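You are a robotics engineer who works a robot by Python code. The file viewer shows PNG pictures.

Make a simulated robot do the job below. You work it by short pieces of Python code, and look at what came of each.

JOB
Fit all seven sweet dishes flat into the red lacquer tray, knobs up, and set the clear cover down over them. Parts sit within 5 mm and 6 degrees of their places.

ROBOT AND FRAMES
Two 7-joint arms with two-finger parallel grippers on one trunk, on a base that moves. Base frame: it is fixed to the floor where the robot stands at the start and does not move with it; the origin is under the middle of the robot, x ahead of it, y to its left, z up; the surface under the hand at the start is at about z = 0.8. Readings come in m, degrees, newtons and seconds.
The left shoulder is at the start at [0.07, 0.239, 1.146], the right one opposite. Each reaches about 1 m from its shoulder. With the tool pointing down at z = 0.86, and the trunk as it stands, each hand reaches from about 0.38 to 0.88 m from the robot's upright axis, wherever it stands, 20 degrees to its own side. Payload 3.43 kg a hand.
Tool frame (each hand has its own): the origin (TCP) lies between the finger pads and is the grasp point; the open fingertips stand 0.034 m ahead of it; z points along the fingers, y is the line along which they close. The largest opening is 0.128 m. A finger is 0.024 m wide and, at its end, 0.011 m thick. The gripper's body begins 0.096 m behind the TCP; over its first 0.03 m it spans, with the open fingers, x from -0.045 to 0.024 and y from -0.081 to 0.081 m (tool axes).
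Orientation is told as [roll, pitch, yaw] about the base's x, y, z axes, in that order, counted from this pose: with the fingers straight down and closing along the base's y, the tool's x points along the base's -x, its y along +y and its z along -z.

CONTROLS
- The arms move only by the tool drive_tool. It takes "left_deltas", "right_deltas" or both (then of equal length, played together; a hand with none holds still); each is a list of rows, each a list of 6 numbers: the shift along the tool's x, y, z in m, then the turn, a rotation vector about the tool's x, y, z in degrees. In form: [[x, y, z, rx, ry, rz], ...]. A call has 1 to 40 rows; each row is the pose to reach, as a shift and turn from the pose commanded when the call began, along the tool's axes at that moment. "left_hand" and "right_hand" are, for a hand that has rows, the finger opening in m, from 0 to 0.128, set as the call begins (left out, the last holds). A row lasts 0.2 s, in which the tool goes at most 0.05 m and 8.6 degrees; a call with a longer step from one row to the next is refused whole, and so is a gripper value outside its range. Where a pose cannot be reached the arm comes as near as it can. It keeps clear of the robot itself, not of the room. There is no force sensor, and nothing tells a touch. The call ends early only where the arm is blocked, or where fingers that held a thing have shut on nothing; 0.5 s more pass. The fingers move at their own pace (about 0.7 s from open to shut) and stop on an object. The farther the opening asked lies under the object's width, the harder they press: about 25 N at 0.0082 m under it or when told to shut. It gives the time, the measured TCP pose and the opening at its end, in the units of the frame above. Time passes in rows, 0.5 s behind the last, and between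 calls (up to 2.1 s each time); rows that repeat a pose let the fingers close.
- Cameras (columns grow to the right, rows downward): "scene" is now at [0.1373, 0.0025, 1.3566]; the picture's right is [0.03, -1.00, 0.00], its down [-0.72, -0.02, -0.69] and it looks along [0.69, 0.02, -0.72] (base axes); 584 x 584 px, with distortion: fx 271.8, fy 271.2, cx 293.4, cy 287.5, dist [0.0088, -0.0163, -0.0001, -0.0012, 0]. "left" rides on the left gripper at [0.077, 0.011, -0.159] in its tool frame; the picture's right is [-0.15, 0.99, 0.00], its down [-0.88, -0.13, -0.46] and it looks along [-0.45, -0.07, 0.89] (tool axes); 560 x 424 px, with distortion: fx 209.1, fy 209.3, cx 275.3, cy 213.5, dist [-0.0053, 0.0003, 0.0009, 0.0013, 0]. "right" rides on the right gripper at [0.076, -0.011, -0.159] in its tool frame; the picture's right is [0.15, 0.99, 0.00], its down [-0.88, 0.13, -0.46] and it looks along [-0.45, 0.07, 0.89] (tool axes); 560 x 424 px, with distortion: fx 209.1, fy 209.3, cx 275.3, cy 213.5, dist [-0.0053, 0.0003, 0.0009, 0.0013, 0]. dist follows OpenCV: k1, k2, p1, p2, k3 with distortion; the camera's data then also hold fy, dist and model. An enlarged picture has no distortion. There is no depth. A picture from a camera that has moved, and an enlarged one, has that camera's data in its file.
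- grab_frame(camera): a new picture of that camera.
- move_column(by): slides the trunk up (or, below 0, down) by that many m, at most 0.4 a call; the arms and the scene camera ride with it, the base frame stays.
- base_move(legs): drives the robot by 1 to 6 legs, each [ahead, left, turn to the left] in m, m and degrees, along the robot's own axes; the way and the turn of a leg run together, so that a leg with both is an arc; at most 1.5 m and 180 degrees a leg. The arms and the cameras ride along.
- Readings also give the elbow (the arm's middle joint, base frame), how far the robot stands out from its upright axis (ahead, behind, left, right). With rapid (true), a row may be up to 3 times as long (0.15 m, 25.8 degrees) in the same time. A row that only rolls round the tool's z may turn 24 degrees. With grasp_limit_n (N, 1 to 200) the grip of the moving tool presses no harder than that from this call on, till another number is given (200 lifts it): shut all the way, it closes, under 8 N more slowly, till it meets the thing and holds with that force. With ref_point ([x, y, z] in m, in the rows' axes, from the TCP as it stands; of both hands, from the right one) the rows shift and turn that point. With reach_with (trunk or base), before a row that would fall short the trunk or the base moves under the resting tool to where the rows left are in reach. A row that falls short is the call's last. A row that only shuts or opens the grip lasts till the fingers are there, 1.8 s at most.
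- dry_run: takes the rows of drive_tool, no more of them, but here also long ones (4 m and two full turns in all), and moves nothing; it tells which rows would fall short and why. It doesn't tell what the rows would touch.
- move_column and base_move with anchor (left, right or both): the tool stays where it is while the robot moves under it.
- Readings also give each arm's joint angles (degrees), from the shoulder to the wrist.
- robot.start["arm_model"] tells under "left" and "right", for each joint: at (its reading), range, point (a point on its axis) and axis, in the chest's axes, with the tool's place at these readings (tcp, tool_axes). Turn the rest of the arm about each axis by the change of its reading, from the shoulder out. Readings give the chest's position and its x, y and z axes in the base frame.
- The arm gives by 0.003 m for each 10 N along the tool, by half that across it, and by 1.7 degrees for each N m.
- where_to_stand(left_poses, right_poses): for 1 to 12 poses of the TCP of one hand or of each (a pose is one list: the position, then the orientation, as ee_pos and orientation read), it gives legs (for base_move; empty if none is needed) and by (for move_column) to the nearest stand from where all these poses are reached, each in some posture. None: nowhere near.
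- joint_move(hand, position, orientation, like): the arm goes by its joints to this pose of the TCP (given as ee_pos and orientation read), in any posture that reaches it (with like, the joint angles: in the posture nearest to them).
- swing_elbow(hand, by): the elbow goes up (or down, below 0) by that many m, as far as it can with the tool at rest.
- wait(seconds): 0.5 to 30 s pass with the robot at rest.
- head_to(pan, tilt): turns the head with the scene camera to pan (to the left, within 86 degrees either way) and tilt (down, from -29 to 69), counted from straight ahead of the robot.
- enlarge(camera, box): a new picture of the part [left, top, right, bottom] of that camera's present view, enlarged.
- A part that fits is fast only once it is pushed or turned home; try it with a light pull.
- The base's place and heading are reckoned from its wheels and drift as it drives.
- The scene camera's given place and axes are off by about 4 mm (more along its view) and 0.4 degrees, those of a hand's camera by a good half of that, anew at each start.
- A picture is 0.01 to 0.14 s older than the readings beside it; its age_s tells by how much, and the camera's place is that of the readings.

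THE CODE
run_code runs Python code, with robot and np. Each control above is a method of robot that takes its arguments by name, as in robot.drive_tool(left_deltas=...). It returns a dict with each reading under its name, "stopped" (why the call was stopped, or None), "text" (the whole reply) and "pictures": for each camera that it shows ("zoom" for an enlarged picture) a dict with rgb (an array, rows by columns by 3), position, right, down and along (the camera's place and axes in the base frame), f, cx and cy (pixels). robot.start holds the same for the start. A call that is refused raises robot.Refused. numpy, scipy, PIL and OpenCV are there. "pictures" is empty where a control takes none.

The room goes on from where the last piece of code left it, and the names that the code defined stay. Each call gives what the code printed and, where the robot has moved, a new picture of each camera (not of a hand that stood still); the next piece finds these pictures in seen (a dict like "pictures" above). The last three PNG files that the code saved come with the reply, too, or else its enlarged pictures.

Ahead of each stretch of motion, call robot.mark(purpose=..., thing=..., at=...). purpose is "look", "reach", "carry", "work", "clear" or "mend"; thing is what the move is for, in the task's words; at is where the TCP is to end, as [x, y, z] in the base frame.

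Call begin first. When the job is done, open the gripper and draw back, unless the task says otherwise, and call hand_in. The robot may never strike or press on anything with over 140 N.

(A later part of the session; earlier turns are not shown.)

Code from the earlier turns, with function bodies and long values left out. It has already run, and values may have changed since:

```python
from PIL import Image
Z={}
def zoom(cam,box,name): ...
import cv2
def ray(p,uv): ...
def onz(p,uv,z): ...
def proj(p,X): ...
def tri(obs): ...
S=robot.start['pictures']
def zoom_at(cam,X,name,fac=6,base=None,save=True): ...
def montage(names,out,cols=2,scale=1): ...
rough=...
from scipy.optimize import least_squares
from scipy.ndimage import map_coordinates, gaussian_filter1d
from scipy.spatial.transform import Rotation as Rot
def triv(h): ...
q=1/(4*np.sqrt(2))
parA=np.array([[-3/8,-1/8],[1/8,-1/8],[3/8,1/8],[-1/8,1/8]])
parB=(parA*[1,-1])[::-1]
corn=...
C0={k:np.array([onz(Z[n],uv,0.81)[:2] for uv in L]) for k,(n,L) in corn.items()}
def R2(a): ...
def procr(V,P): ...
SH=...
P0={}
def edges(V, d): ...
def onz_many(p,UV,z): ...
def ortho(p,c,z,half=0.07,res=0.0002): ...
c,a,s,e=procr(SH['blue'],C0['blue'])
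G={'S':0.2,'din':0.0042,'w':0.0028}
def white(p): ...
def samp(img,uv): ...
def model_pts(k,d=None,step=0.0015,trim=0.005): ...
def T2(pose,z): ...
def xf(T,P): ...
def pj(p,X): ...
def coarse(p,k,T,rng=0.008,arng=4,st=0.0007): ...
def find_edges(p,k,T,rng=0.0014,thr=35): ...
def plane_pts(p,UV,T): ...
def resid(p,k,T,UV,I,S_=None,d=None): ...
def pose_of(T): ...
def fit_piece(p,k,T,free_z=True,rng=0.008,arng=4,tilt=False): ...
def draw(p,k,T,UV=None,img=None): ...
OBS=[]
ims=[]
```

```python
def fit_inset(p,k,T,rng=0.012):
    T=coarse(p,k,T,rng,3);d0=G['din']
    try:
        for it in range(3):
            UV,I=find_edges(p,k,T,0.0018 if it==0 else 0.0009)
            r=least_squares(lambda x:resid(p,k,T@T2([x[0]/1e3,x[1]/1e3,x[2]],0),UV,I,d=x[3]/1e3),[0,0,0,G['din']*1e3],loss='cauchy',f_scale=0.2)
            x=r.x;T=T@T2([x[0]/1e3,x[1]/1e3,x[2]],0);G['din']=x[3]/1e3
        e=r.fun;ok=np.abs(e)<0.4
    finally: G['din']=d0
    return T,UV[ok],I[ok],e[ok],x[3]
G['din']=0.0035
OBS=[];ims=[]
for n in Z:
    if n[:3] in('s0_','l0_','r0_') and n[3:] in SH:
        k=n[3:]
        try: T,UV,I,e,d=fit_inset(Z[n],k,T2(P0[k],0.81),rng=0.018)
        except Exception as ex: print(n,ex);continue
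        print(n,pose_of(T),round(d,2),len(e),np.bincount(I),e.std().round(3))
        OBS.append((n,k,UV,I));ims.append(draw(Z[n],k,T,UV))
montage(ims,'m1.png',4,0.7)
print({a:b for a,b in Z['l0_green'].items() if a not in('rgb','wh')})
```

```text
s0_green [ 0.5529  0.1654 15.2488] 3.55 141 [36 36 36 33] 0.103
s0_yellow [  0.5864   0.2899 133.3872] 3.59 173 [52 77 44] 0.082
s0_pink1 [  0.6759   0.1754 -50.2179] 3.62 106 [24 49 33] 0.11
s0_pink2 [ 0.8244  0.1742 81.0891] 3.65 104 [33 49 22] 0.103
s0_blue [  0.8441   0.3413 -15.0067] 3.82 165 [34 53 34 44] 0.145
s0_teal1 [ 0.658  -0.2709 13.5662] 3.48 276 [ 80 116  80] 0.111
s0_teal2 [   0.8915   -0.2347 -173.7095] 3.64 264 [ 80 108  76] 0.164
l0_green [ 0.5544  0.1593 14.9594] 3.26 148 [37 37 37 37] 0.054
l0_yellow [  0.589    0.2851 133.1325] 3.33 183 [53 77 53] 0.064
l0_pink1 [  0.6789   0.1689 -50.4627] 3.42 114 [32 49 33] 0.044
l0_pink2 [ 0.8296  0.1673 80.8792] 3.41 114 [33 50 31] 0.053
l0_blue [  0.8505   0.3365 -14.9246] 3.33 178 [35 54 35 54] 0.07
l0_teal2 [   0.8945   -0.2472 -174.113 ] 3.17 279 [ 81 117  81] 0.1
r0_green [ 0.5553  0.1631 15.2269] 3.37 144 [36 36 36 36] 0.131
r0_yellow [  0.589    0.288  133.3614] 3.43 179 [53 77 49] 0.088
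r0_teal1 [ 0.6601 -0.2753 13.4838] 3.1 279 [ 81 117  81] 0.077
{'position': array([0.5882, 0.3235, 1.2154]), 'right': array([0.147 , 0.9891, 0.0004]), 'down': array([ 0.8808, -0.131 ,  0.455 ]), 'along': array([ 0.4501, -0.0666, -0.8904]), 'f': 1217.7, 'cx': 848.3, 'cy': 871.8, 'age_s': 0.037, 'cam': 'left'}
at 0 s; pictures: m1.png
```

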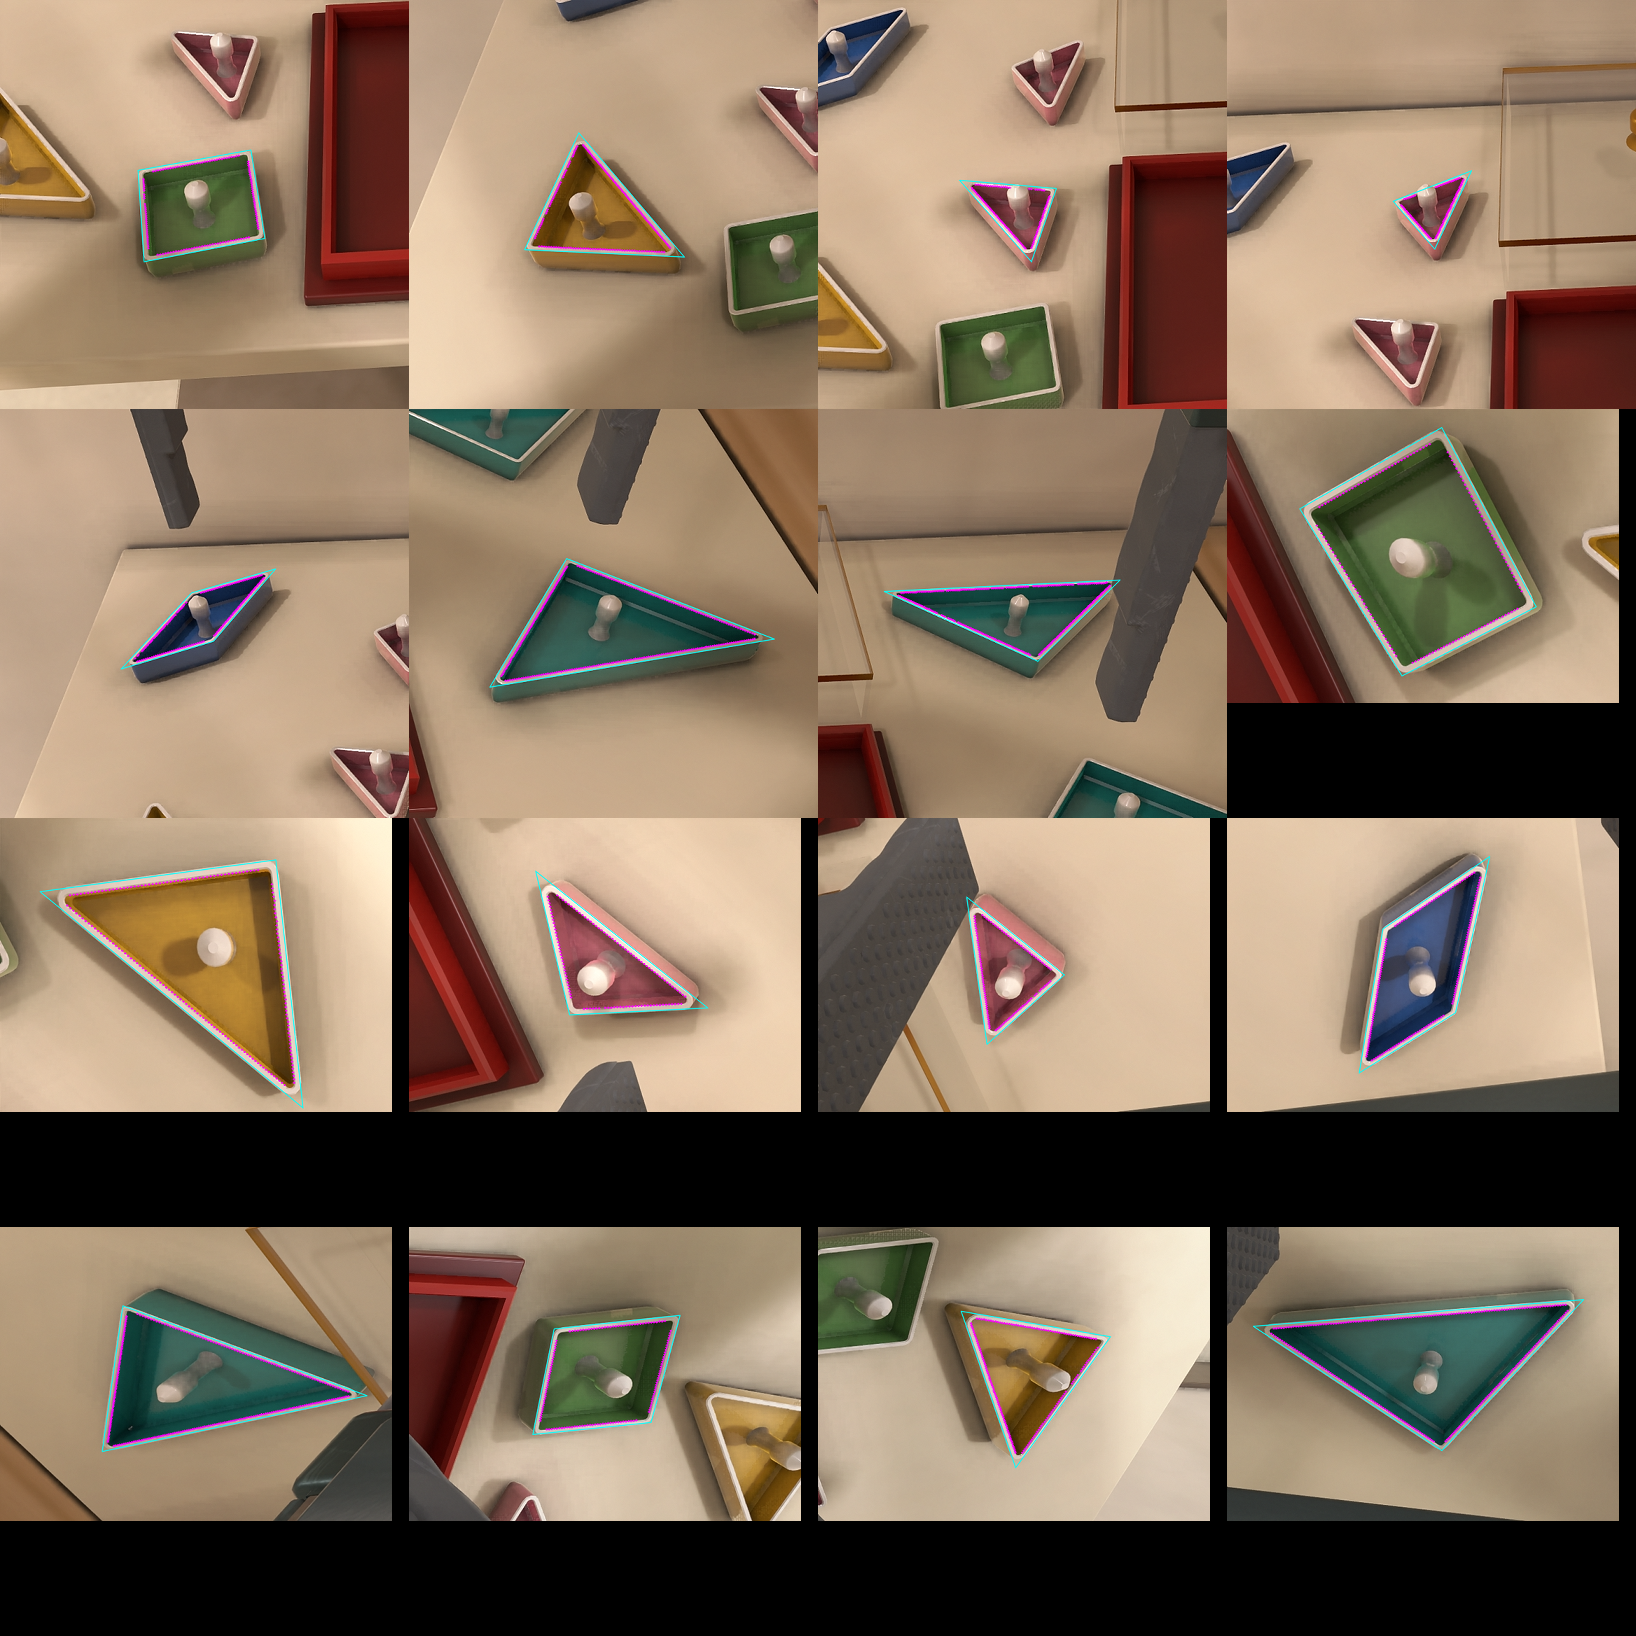

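```python
CAL={c:np.zeros(6) for c in('scene','left','right')}
for n in Z:
    if 'cam' not in Z[n]: Z[n]['cam']={'s':'scene','l':'left','r':'right'}[n[0]]
def cor(p,x=None):
    x=CAL[p['cam']] if x is None else x
    R=np.stack([p['right'],p['down'],p['along']],1);u,_,vt=np.linalg.svd(R);R=u@vt
    R2_=R@Rot.from_rotvec(np.radians(x[3:6])).as_matrix()
    q=dict(p);q['position']=p['position']+R@x[:3]/1000;q['right'],q['down'],q['along']=R2_.T
    return q
KS=list(SH)
sig={'scene':np.array([3,3,5,.3,.3,.3]),'left':np.array([1.7,1.7,2.8,.17,.17,.17]),'right':np.array([1.7,1.7,2.8,.17,.17,.17])}
def ba0(x):
    cal={c:x[6*i:6*i+6] for i,c in enumerate(CAL)}
    z,S_=x[18]/1e3,x[19]/1e3;dd=dict(zip(CAL,x[20:23]/1e3));r=[]
    for n,k,UV,I in OBS:
        j=23+3*KS.index(k);p=Z[n]
        r.append(resid(cor(p,cal[p['cam']]),k,T2([x[j]/1e3,x[j+1]/1e3,x[j+2]],z),UV,I,S_,dd[p['cam']])/0.12/np.sqrt(len(I)/8))
    for c in CAL: r.append(cal[c]/sig[c])
    return np.concatenate(r)
x0=np.r_[np.zeros(18),810,200,3.5,3.5,3.5,np.concatenate([P0[k]*[1e3,1e3,1] for k in KS])]
r=least_squares(ba0,x0);x=r.x;sd=np.sqrt(np.diag(np.linalg.inv(r.jac.T@r.jac)))
print(r.cost*2)
for i,c in enumerate(CAL): CAL[c]=x[6*i:6*i+6].copy();print(c,CAL[c],sd[6*i:6*i+6])
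print(x[18:23],sd[18:23])
for i,k in enumerate(KS): P0[k]=x[23+3*i:26+3*i]/[1e3,1e3,1];print(k,P0[k],sd[23+3*i:26+3*i])
G['S']=x[19]/1e3;G['din']=x[21]/1e3;G['zr']=x[18]/1e3
def tric(obs): return tri([(cor(Z[n]),uv) for n,uv in obs])
print('green knob',tric([('s0_green',(281,260)),('l0_green',(249,212)),('r0_green',(308,815-584))]))
print('yellow knob',tric([('s0_yellow',(829-584,278)),('l0_yellow',(864-560,185)),('r0_yellow',(936-584,806-584))]))
print('tray top NL',tric([('s_mid',(94,532)),('l_c',(299,57)),('r_b',(486,98))]))
print('tray top NR',tric([('s_mid',(468,512)),('l_c',(23,141)),('r_b',(108,78))]))
print('tray top FR',tric([('s_mid',(403,262)),('l_c',(215,399)),('r_b',(67,383))]))
print('tray top FL',tric([('s_mid',(98,277)),('l_c',(434,347))]))
print('tray base NL',tric([('s_mid',(77,565)),('l_c',(316,38)),('r_b',(494,70))]))
print('tray base NR',tric([('s_mid',(485,541)),('l_c',(26,129)),('r_b',(87,48))]))
zoom_at('left',[0.76,-0.10,0.83],'l0_cov',4,S['left'],False)
zoom_at('left',[0.76,0.10,0.83],'l0_cov2',4,S['left'],False)
zoom_at('left',[0.53,0.06,0.81],'l0_trNL',6,S['left'],False)
zoom_at('left',[0.55,-0.1,0.81],'l0_trNR',6,S['left'],False)
montage(['l0_cov','l0_cov2','l0_trNL','l0_trNR'],'m1.png',2,1.5)
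montage(['s0_cover'],'m2.png',1,2.5)
montage(['s0_tray'],'m3.png',1,2.5)
```

```text
101.24208449978104
scene [ 3.0789 -0.5402 -0.7132  0.1854  0.0187  0.2594] [1.2834 1.3866 2.1962 0.0316 0.0742 0.0732]
left [ 0.038  -0.7889 -0.0797  0.0308  0.1138 -0.0085] [1.6184 1.2805 1.857  0.0437 0.0531 0.0912]
right [0.7457 0.7134 0.5274 0.1464 0.1372 0.1932] [1.5286 1.289  1.8687 0.0778 0.0563 0.0903]
[814.1986 199.4874   3.5586   3.573    3.4924] [2.3494 0.8544 0.0536 0.0524 0.0624]
blue [  0.8468   0.3374 -15.0238] [2.1262 1.7565 0.1168]
green [ 0.5541  0.1621 15.0194] [1.4269 1.2346 0.1364]
yellow [  0.5882   0.2863 133.176 ] [1.5126 1.4972 0.1147]
pink1 [  0.6772   0.1717 -50.4416] [1.6247 1.2984 0.1407]
pink2 [ 0.826   0.1702 80.9074] [2.0069 1.3997 0.1396]
teal1 [ 0.6563 -0.2729 13.2761] [1.6653 1.7404 0.1093]
teal2 [   0.8902   -0.2381 -174.0921] [2.2415 1.7948 0.1103]
green knob (array([0.5541, 0.1615, 0.8327]), [1.2, 0.6, 0.9])
yellow knob (array([0.5838, 0.2898, 0.8323]), [1.3, 0.7, 1.5])
tray top NL (array([0.5092, 0.0853, 0.8179]), [1.4, 1.2, 0.5])
tray top NR (array([ 0.5279, -0.1315,  0.8195]), [0.3, 0.2, 0.5])
tray top FR (array([ 0.7426, -0.1117,  0.8205]), [0.5, 0.2, 0.5])
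tray top FL (array([0.7225, 0.103 , 0.821 ]), [0.4, 0.4])
tray base NL (array([0.4968, 0.094 , 0.8027]), [0.5, 0.2, 0.5])
tray base NR (array([ 0.5182, -0.143 ,  0.8027]), [0.9, 0.1, 0.9])
at 0 s; pictures: m1.png, m2.png, m3.png
```

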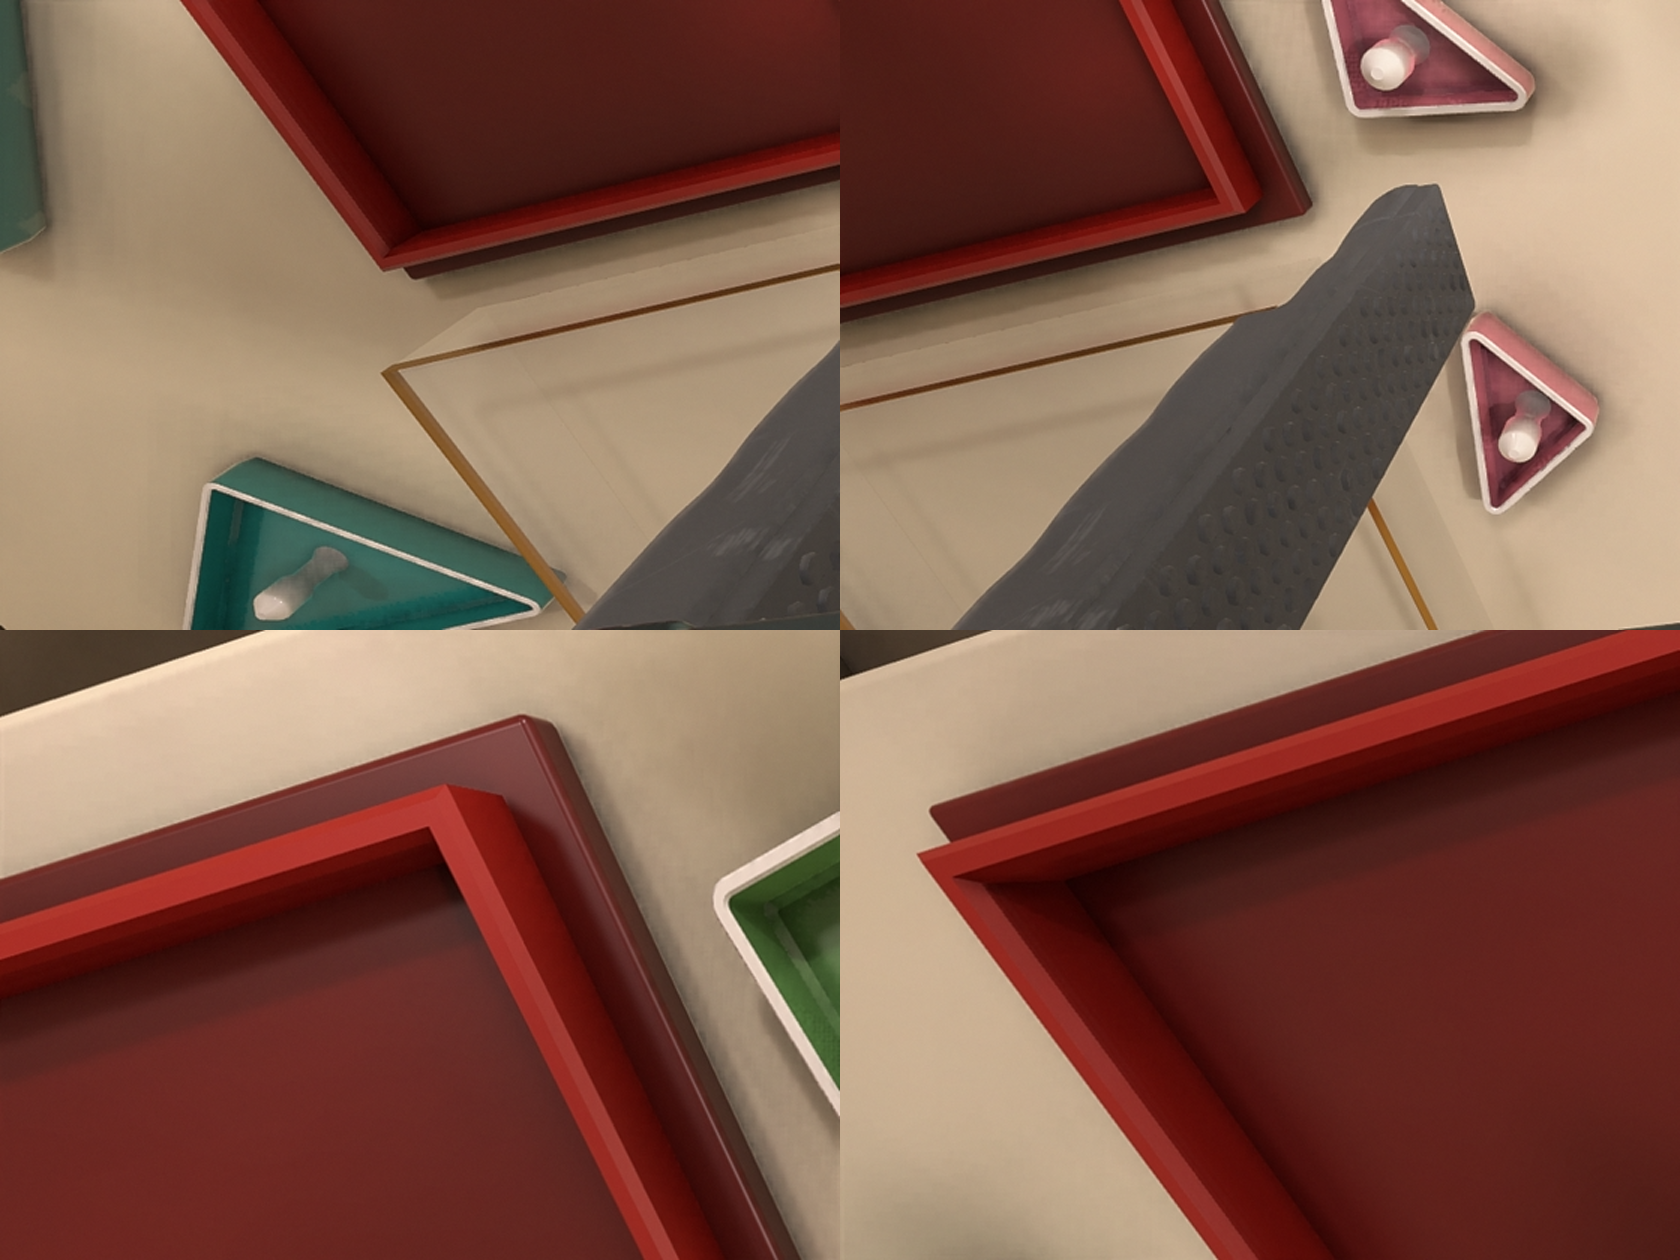

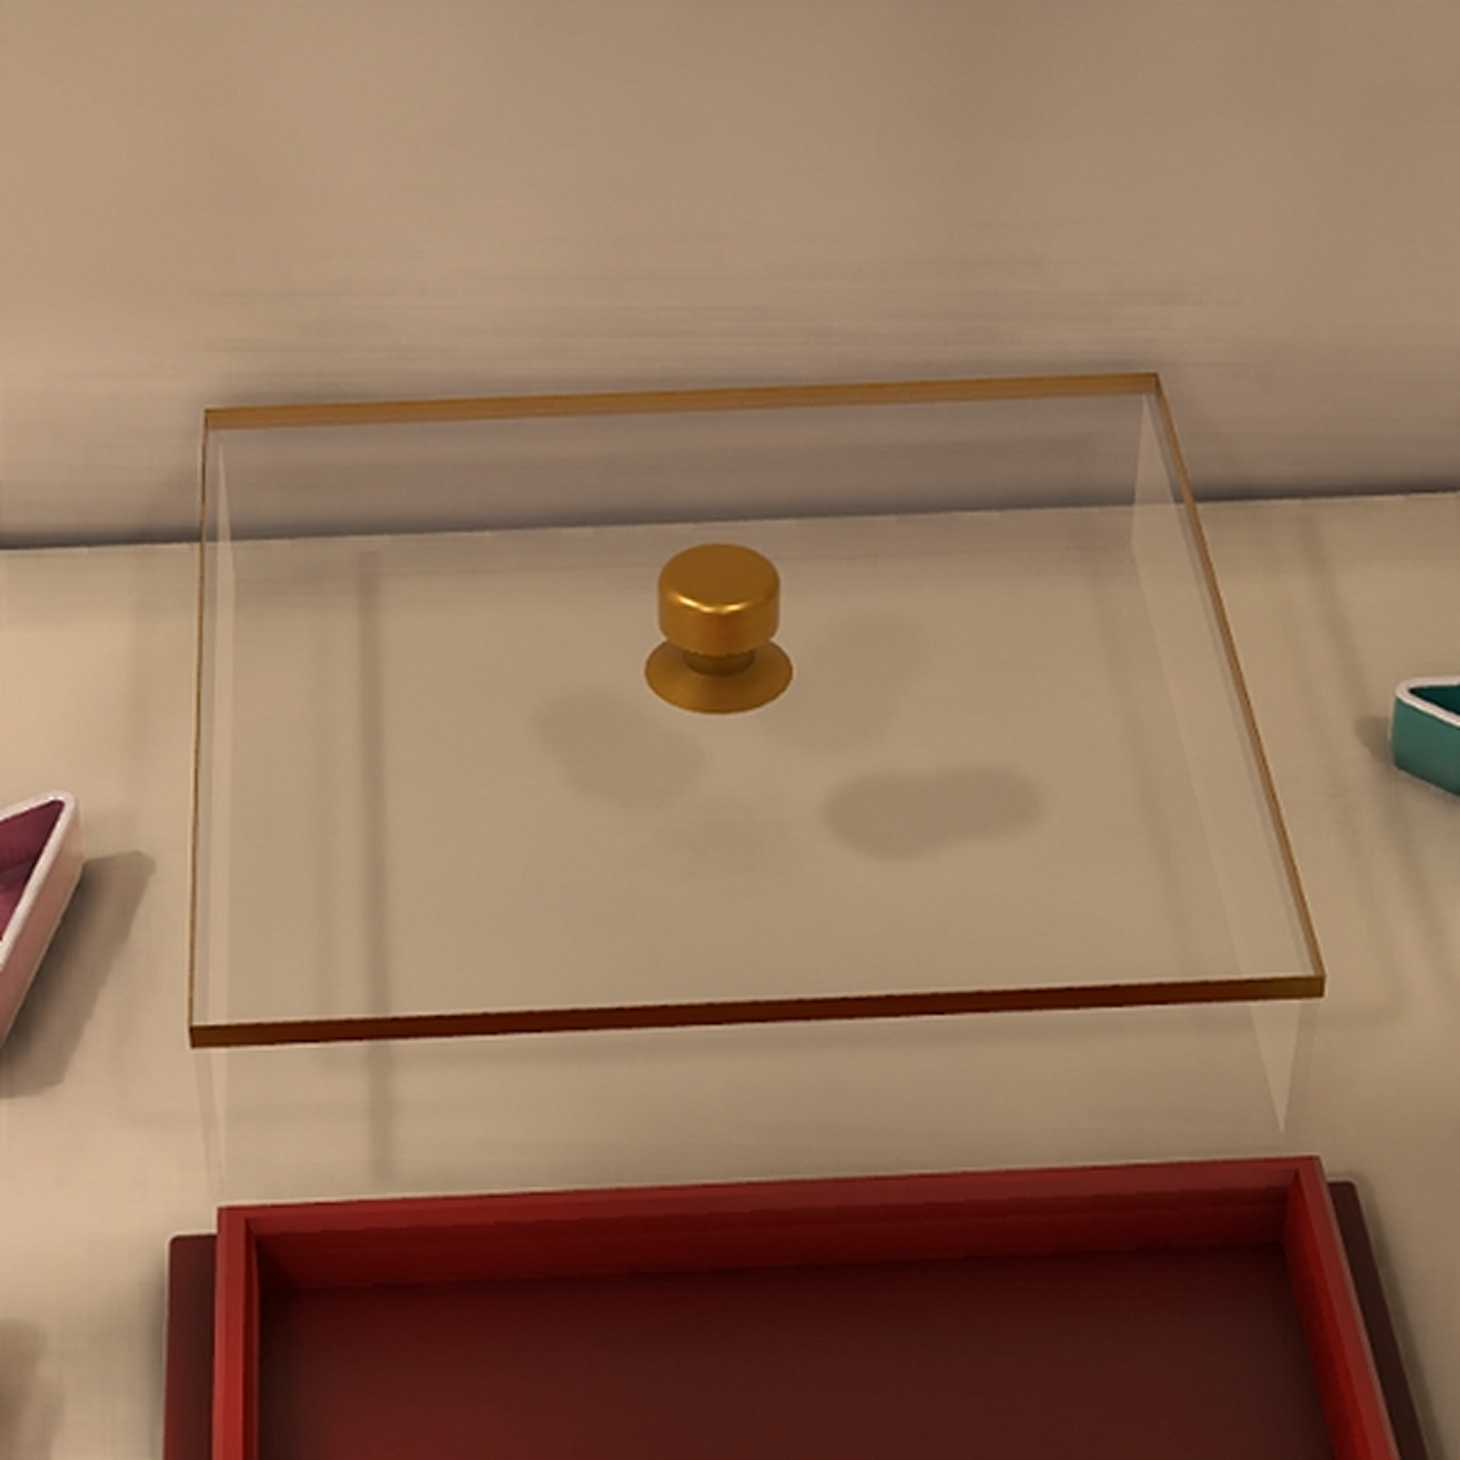

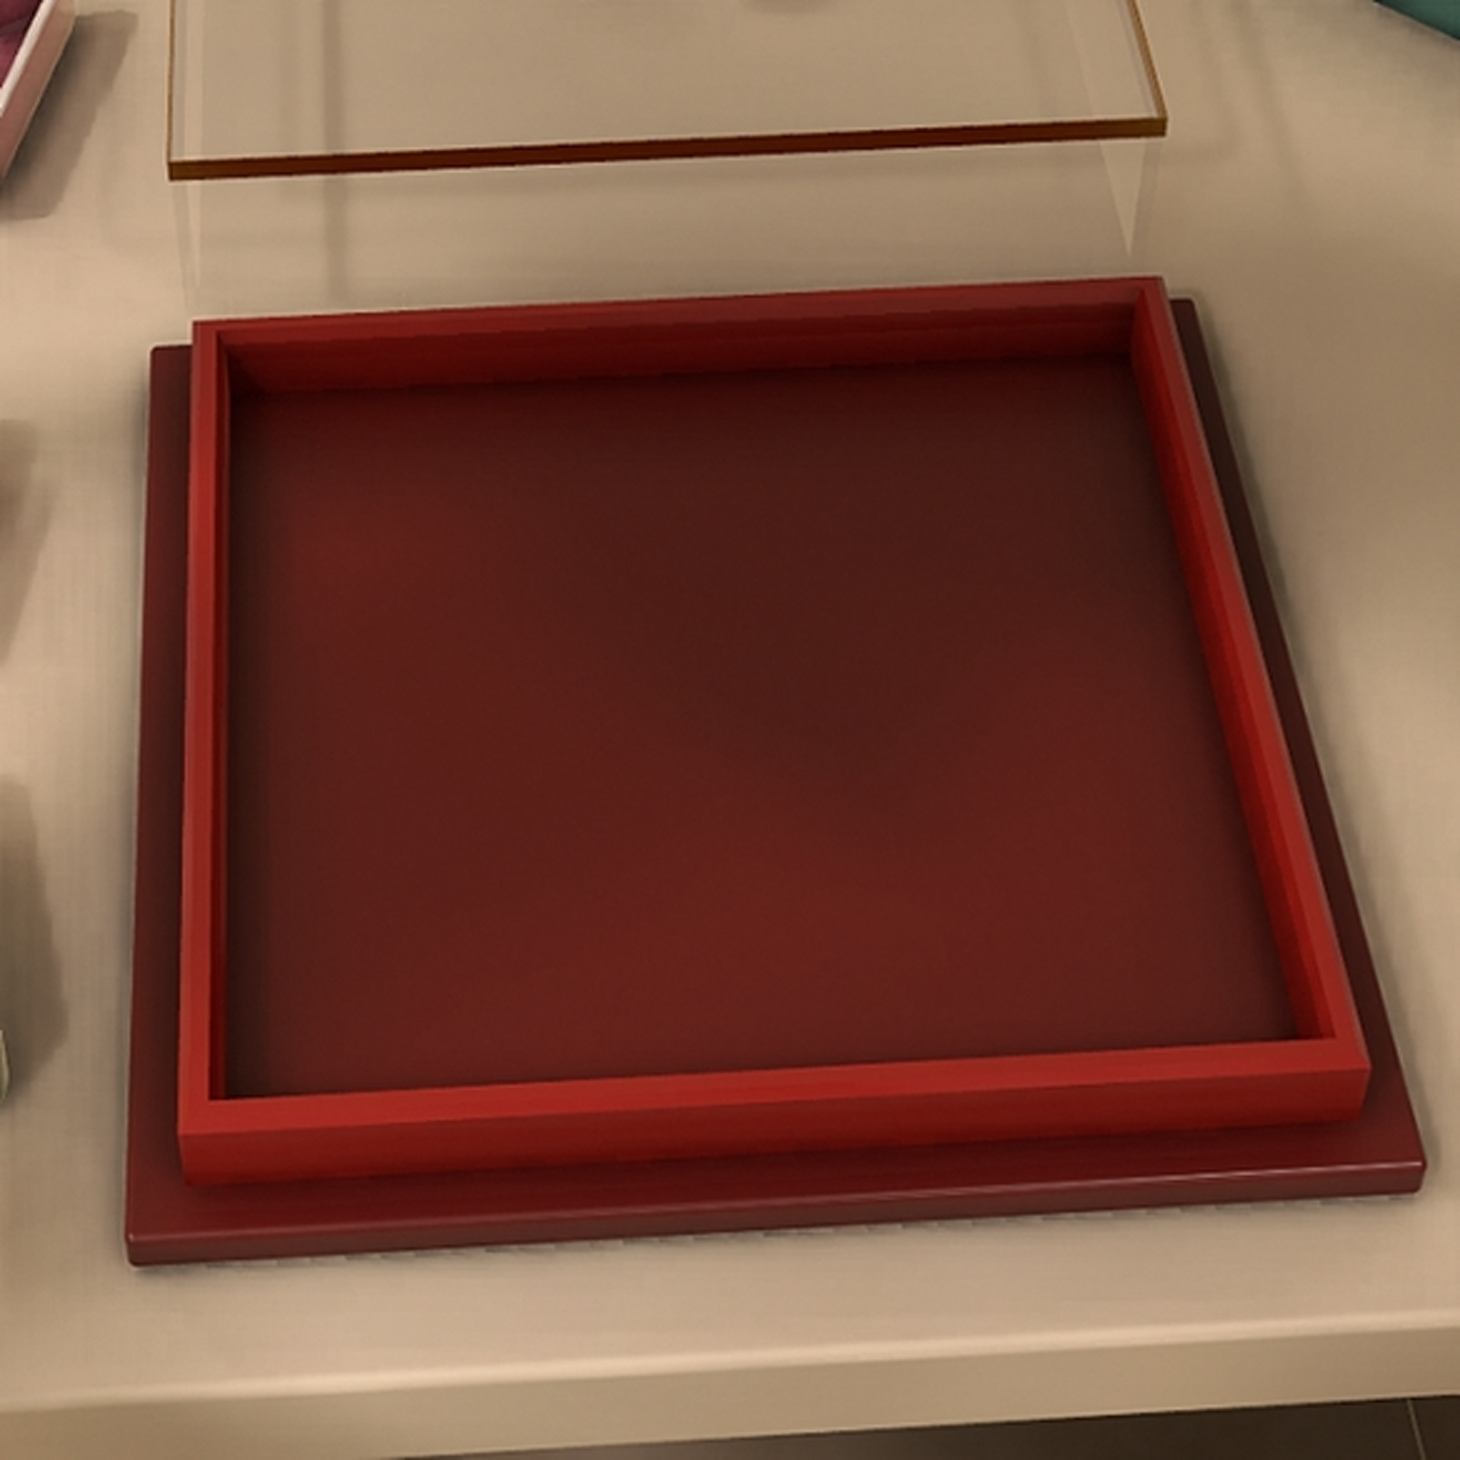

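```python
def un(uv,s,off=(0,0)): return ((uv[0]-off[0]+.5)/s-.5,(uv[1]-off[1]+.5)/s-.5)
sg={'FL':(1,1),'FR':(1,-1),'NL':(-1,1),'NR':(-1,-1)}
pts=[]
for t,c,uv in [('ot','FL',(192,321)),('ot','FR',(1163,276)),('ot','NR',(1371,1067)),('ot','NL',(178,1135)),('ob','NL',(185,1187)),('ob','NR',(1360,1117)),('if','FR',(1131,352)),('if','FL',(232,397)),('bt','FL',(150,347)),('bt','FR',(1195,298)),('bt','NR',(1427,1161)),('bt','NL',(125,1238)),('bb','NL',(128,1268)),('bb','NR',(1422,1191)),('it','NL',(210,1101)),('it','NR',(1335,1037)),('it','FL',(218,331)),('it','FR',(1145,288))]: pts.append(('s0_tray',t,c,un(uv,2.5)))
for t,c,uv in [('ot','NL',(446,784)),('ob','NL',(503,797)),('it','NL',(429,827)),('bt','NL',(523,713))]: pts.append(('l0_trNL',t,c,un(uv,1.5,(0,630))))
for t,c,uv in [('ot','NR',(917,853)),('it','NR',(955,877)),('if','NR',(1068,881)),('bt','NR',(927,808))]: pts.append(('l0_trNR',t,c,un(uv,1.5,(840,630))))
for t,c,uv in [('ot','FR',(384,271)),('if','FR',(419,231))]: pts.append(('l0_cov',t,c,un(uv,1.5)))
for t,c,uv in [('ot','FL',(1243,213)),('bt','FL',(1305,215))]: pts.append(('l0_cov2',t,c,un(uv,1.5,(840,0))))
def f(x):
    cx,cy,a,Ho,zo,Hi,zf,Hb,zt,Ht,ztop=x
    D={'ot':(Ho,zo),'ob':(Ho,zf),'if':(Hi,zf),'bt':(Hb,zf),'bb':(Hb,zt),'it':(Ht,ztop)}
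    return np.concatenate([proj(cor(Z[n]),xf(T2([cx,cy,a],D[t][1]),np.array(sg[c])*D[t][0]))[0]-uv for n,t,c,uv in pts])
r=least_squares(f,[.625,-.014,5,.108,.82,.102,.802,.119,.794,.104,.82],x_scale=[1,1,500]+[1]*8)
print(r.x,r.fun.round(1))
TR=r.x.copy()
# cover
cp=[('s0_cover','t','FL',un((205,409),2.5)),('s0_cover','t','FR',un((1159,372),2.5)),('s0_cover','t','NR',un((1326,975),2.5)),('s0_cover','t','NL',un((188,1026),2.5)),('l0_cov','t','NR',un((381,374),1.5)),('l0_cov','b','NR',un((479,308),1.5)),('s0_cover','k','NR',un((719,574),2.5)),('s0_cover','k0','NR',un((719,671),2.5))]
def f(x):
    cx,cy,a,H,zt,zb,zk=x
    D={'t':(H,zt),'b':(H,zb),'k':(0,zk),'k0':(0,zt)}
    return np.concatenate([proj(cor(Z[n]),xf(T2([cx,cy,a],D[t][1]),np.array(sg[c])*D[t][0]))[0]-uv for n,t,c,uv in cp])
r=least_squares(f,[.88,.01,5,.115,.85,.794,.87],x_scale=[1,1,500,1,1,1,1]);print(r.x,r.fun.round(1));CV=r.x.copy()
print('table far edge',onz(cor(Z['s0_cover']),un((0,550),2.5),0.794),onz(cor(Z['s0_cover']),un((1459,492),2.5),0.794))
print(robot.where_to_stand(left_poses=[[0.847,0.337,0.85,0,0,35],[0.826,0.174,0.85,0,0,38],[0.553,-0.045,0.858,0,0,-35],[0.554,0.162,0.85,0,0,-17],[0.847,0.337,0.93,0,0,35]],right_poses=[[0.882,-0.239,0.85,0,0,0],[0.885,0.012,0.89,0,0,5],[0.885,0.012,0.96,0,0,5],[0.664,-0.271,0.85,0,0,-60],[0.63,-0.07,0.86,0,0,20]])['text'])
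```

```text
[ 0.6256 -0.0139  5.1847  0.1081  0.8206  0.1009  0.8042  0.1187  0.7955
  0.1024  0.8223] [ 0.2  0.3 -0.5  0.4 -0.   0.2  0.4 -0.3  0.6 -0.3 -1.   1.2 -1.3  0.9
 -0.5 -0.2  0.8 -0.4 -1.3 -0.1  0.1  1.6  0.6  0.5  1.2 -0.8 -0.9  0.3
 -0.   0.   0.1  0.6 -0.2  0.5 -1.2  0.5  0.1  0.8  0.6 -0.3  0.6  0.8
  0.3  1.3 -0.8  0.4 -1.1  0.3 -1.  -0.1 -2.6  0.4  0.   0.2  3.4 -0.9
  1.6 -0.5 -0.2 -0.3]
[0.8766 0.0084 5.1664 0.1128 0.8407 0.7932 0.8648] [-0.2 -0.2 -0.4  0.3  0.2  0.3  0.3 -0.   0.5 -0.  -0.3 -0.5  0.3  0.
 -0.  -1. ]
table far edge [0.9895 0.1862 0.794 ] [ 1.0226 -0.1737  0.794 ]
legs: [[0.225, 0.15, 0.0]]
by: 0.0
at 0 s; pictures: scene
```

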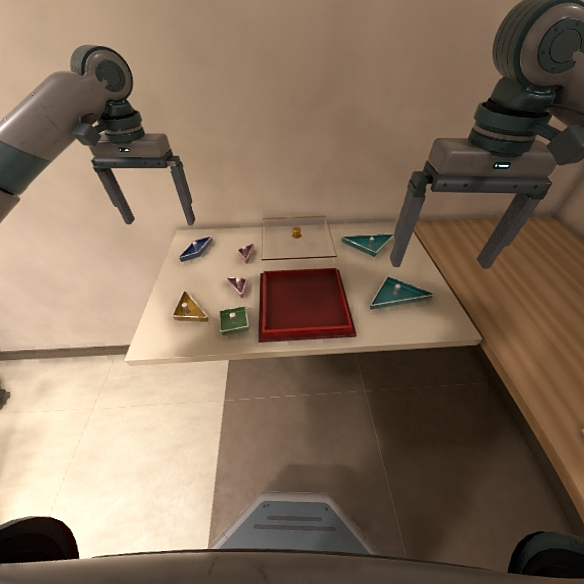

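```python
R0=np.diag([-1.,1,-1])
def TP(pos,ori):
    T=np.eye(4);T[:3,:3]=Rot.from_euler('xyz',ori,degrees=True).as_matrix()@R0;T[:3,3]=pos;return T
def ori_of(T): return Rot.from_matrix(T[:3,:3]@R0).as_euler('xyz',degrees=True)
ST=dict(robot.start)
def cur(h): return TP(ST[h+'_ee_pos'],ST[h+'_orientation'])
def row(T0,T):
    D=np.linalg.inv(T0)@T;return [*map(float,D[:3,3]),*map(float,Rot.from_matrix(D[:3,:3]).as_rotvec(degrees=True))]
inc=(np.sqrt(2)-1)/2-1/6
KN={'blue':0,'green':0,'yellow':inc*2**-.5,'pink1':inc/2,'pink2':inc/2,'teal1':inc,'teal2':inc}
LAY={'teal1':(0,-1/3,90),'teal2':(1/3,0,-180),'yellow':(-1/3,1/3,135),'blue':(-.375,-.125,-90),'pink2':(-1/6,0,0),'green':(0,.25,45),'pink1':(.25,5/12,-90)}
def knob(k,pose): return np.array(pose[:2])+R2(pose[2])@[KN[k]*G['S'],0]
def goal(k,tr,Sx=0.2008):
    l=LAY[k];return np.array([*(np.array(tr[:2])+R2(tr[2])@np.array(l[:2])*Sx),tr[2]+l[2]])
for k in LAY: print(k,knob(k,P0[k]),knob(k,goal(k,TR)),goal(k,TR)[2]-P0[k][2])
r=robot.dry_run(right_deltas=[row(cur('right'),TP([0.882-.12,-.239,.85],[0,0,0])),row(cur('right'),TP([0.877-.12,.008,.95],[0,0,5]))])
print(r.keys());print(r['text'])
```

```text
teal1 [ 0.6642 -0.2711] [ 0.6309 -0.0725] 81.90861093638304
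teal2 [ 0.8822 -0.239 ] [ 0.6842 -0.0086] -0.7231914895052967
yellow [0.5843 0.2905] [0.5485 0.0504] 7.008632972025993
blue [0.8468 0.3374] [ 0.5529 -0.0457] -69.7915436405707
pink2 [0.8267 0.1742] [ 0.5963 -0.0166] -75.72269188079422
green [0.5541 0.1621] [0.6211 0.0361] 35.165311525692054
pink1 [0.6797 0.1686] [0.6684 0.0699] -34.37372942923871
dict_keys(['stopped', 'text', 'every row is in reach', 'pictures'])
every row is in reach
at 0 s; pictures: scene
```

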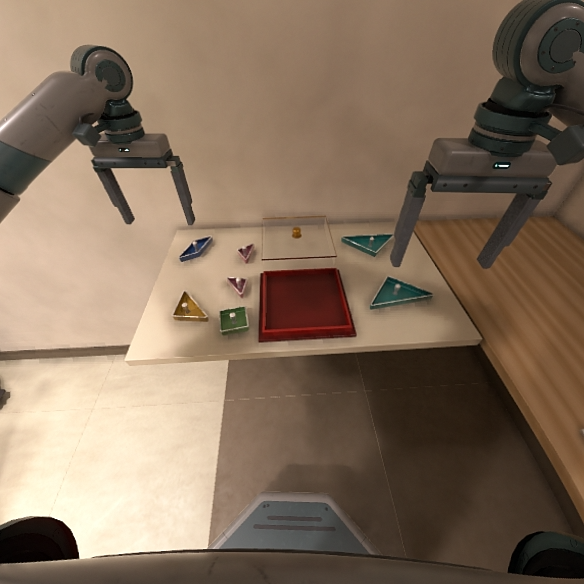

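```python
YAW={'teal2':5,'teal1':-50,'yellow':0,'blue':35,'pink2':38,'green':-18,'pink1':17}
def route(ks,off):
    L=[]
    for k in ks:
        a=knob(k,P0[k])-off;g=goal(k,TR);b=knob(k,g)-off;y0=YAW[k];y1=y0+g[2]-P0[k][2]
        L+=[([*a,.92],y0),([*a,.85],y0),([*a,.92],y0),([*b,.92],y1),([*b,.858],y1),([*b,.92],y1)]
    return L
for off in [(0.07,0),(0.10,0),(0.13,0)]:
    off=np.array(off)
    L=route(['teal2','teal1'],off)+[([*(CV[:2]-off),.93],5),([*(CV[:2]-off),.88],5),([*(CV[:2]-off),.96],5),([*(TR[:2]-off),.96],5),([*(TR[:2]-off),.88],5)]
    print(off,'R',robot.dry_run(right_deltas=[row(cur('right'),TP(p,[0,0,y])) for p,y in L])['text'])
    L=route(['blue','pink2','green','pink1','yellow'],off)
    print(off,'L',robot.dry_run(left_deltas=[row(cur('left'),TP(p,[0,0,y])) for p,y in L])['text'])
```

```text
[0.07 0.  ] R right hand would fall short: row 13, 14, 15 (row 13: the arm is stretched; short by 0.006 m and 1.0 degrees; another posture of the arm reaches the last pose; with reach_with the robot looks for a place from which the rows are in reach)
[0.07 0.  ] L every row is in reach
[0.1 0. ] R every row is in reach
[0.1 0. ] L every row is in reach
[0.13 0.  ] R every row is in reach
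[0.13 0.  ] L every row is in reach
at 0 s; pictures: scene
```

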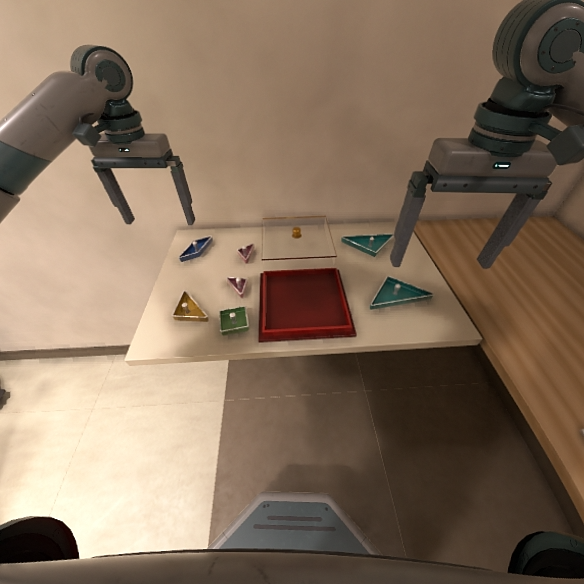

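```python
robot.mark(purpose='reach',thing='the sweet dishes (step up to the table)',at=[0.597,-0.225,1.11])
r=robot.base_move(legs=[[0.125,0,0]]);ST.update(r);print(r['text'])
```

```text
clock: 2.1
left_ee_pos: [0.7852, 0.3118, 1.0563]
left_orientation: [0.0, 0.1, 0.0]
left_finger_gap: 0.128
left_joint angles: [88.8, 40.7, -63.5, 84.9, 86.4, -115.4, 43.1]
left_elbow: [0.536, 0.4996, 1.1508]
right_ee_pos: [0.595, -0.2238, 1.1103]
right_orientation: [0.0, 0.1, 0.0]
right_finger_gap: 0.1279
right_joint angles: [95.7, 44.0, -61.5, 120.2, -68.7, 115.1, -98.0]
right_elbow: [0.5173, -0.5171, 1.1927]
trunk travel left (down, up): [-0.626, 0.314]
robot x, y, heading: [0.1234, -0.0014, -0.1]
stands out: [0.722, 0.299, 0.583, 0.598]
chest position: [0.1273, -0.0006, 1.1466]
chest axes: [[1.0, 0.0001, -0.0039], [-0.0001, 1.0, -0.0001], [0.0039, 0.0001, 1.0]]
head pan, tilt: [1.6, 45.8]
at 2 s; pictures: scene, right, left
```

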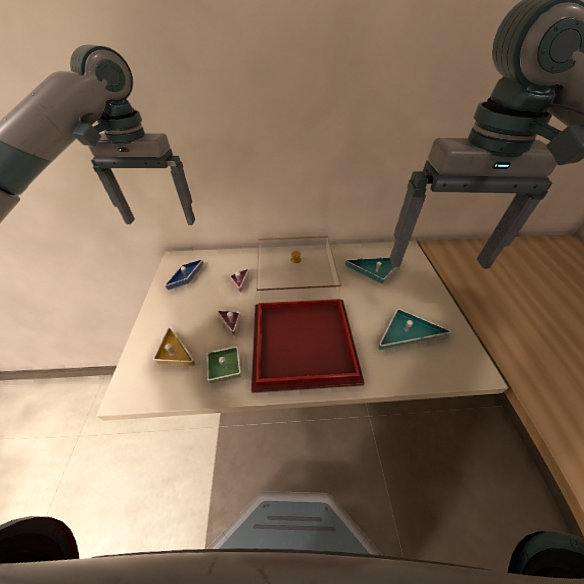

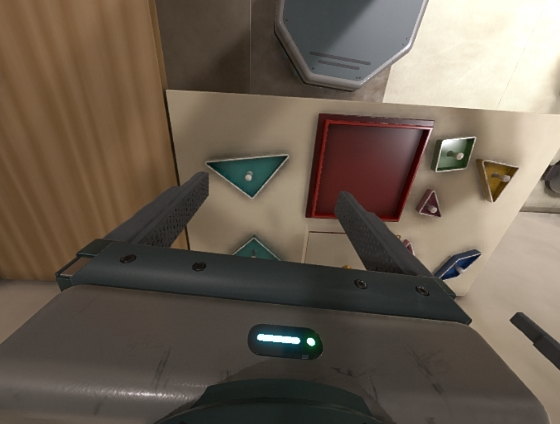

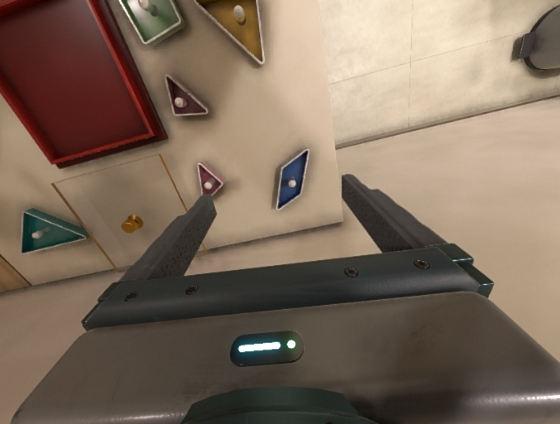

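```python
for n in Z: Z[n].setdefault('ep',0)
EP=[1]
def shot(cam):
    p=robot.grab_frame(camera=cam)['pictures'][cam];p['cam']=cam;return p
def zoom_pts(cam,X,name,base=None,pad=6):
    p=base if base is not None else shot(cam)
    uv=proj(cor(p),X);H,W=p['rgb'].shape[:2]
    lo=np.clip(uv.min(0)-pad,0,[W,H]);hi=np.clip(uv.max(0)+pad,0,[W,H]);c=(lo+hi)/2
    s=min(max((hi-lo)[0]/W,(hi-lo)[1]/H,1/6),0.98);w,h=W*s,H*s
    l=int(np.clip(c[0]-w/2,0,W-w-1));t=int(np.clip(c[1]-h/2,0,H-h-1))
    q=robot.enlarge(camera=cam,box=[l,t,int(round(l+w)),int(round(t+h))])['pictures']['zoom']
    q['cam']=cam;q['ep']=EP[0];Z[name]=q;return q
def see_piece(cam,k,T,base=None,rng=0.006,free_z=False,tilt=False,arng=3,add=True):
    n=f'{cam[0]}{EP[0]}_{k}'
    q=zoom_pts(cam,xf(T,SH[k]*G['S']),n,base);white(q)
    T,UV,I,e=fit_piece(cor(q),k,T,free_z=free_z,rng=rng,tilt=tilt,arng=arng)
    print(n,pose_of(T),round(T[2,3],4),np.bincount(I),e.std().round(3))
    if add: OBS.append((n,k,UV,I))
    return T,draw(cor(q),k,T,UV)
ims=[]
for cam,ks in [('scene',KS),('left',['pink1','pink2','blue','teal2']),('right',['teal1','green','yellow','pink1'])]:
    b=shot(cam)
    for k in ks:
        try: T,im=see_piece(cam,k,T2(P0[k],G['zr']),b);ims.append(im)
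        except Exception as ex: print(cam,k,ex)
montage(ims,'m1.png',5,0.55)
SQ=np.array([[-1,1],[-1,-1],[1,-1],[1,1.]])
for cam in('scene','right','left'): zoom_pts(cam,xf(T2(TR,0.81),SQ*.12),cam[0]+'1_tray')
montage([ortho(cor(Z[c+'1_tray']),TR[:2],0.8223,0.135,0.0003) for c in 'sr'],'m2.png',2)
```

```text
s1_blue [  0.846    0.3372 -15.0044] 0.8142 [34 54 34 54] 0.094
s1_green [ 0.5532  0.1619 15.0009] 0.8142 [36 36 36 36] 0.058
s1_yellow [  0.5875   0.2862 133.1824] 0.8142 [52 73 52] 0.081
s1_pink1 [  0.6764   0.1715 -50.5055] 0.8142 [28 49 33] 0.081
s1_pink2 [ 0.825   0.1701 80.9396] 0.8142 [33 49 24] 0.08
s1_teal1 [ 0.6553 -0.2732 13.2715] 0.8142 [ 80 115  80] 0.068
s1_teal2 [   0.8892   -0.2381 -174.0999] 0.8142 [42 89 80] 0.126
l1_pink1 [  0.6764   0.1708 -50.4589] 0.8142 [32 49 33] 0.07
l1_pink2 [ 0.8252  0.1691 80.8902] 0.8142 [33 41 13] 0.056
l1_blue [  0.846    0.3365 -14.9653] 0.8142 [34 54 34 54] 0.059
l1_teal2 [   0.8891   -0.2389 -174.1321] 0.8142 [ 80 115  80] 0.087
r1_teal1 [ 0.6552 -0.2726 13.1595] 0.8142 [  0 115  80] 0.063
r1_green [ 0.5537  0.1661 14.916 ] 0.8142 [ 0  0 36 36] 0.044
r1_yellow [  0.5879   0.2914 133.0248] 0.8142 [52 22 52] 0.167
r1_pink1 [  0.6776   0.1753 -50.5198] 0.8142 [32 49 33] 0.052
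at 2 s; pictures: m1.png, m2.png
```

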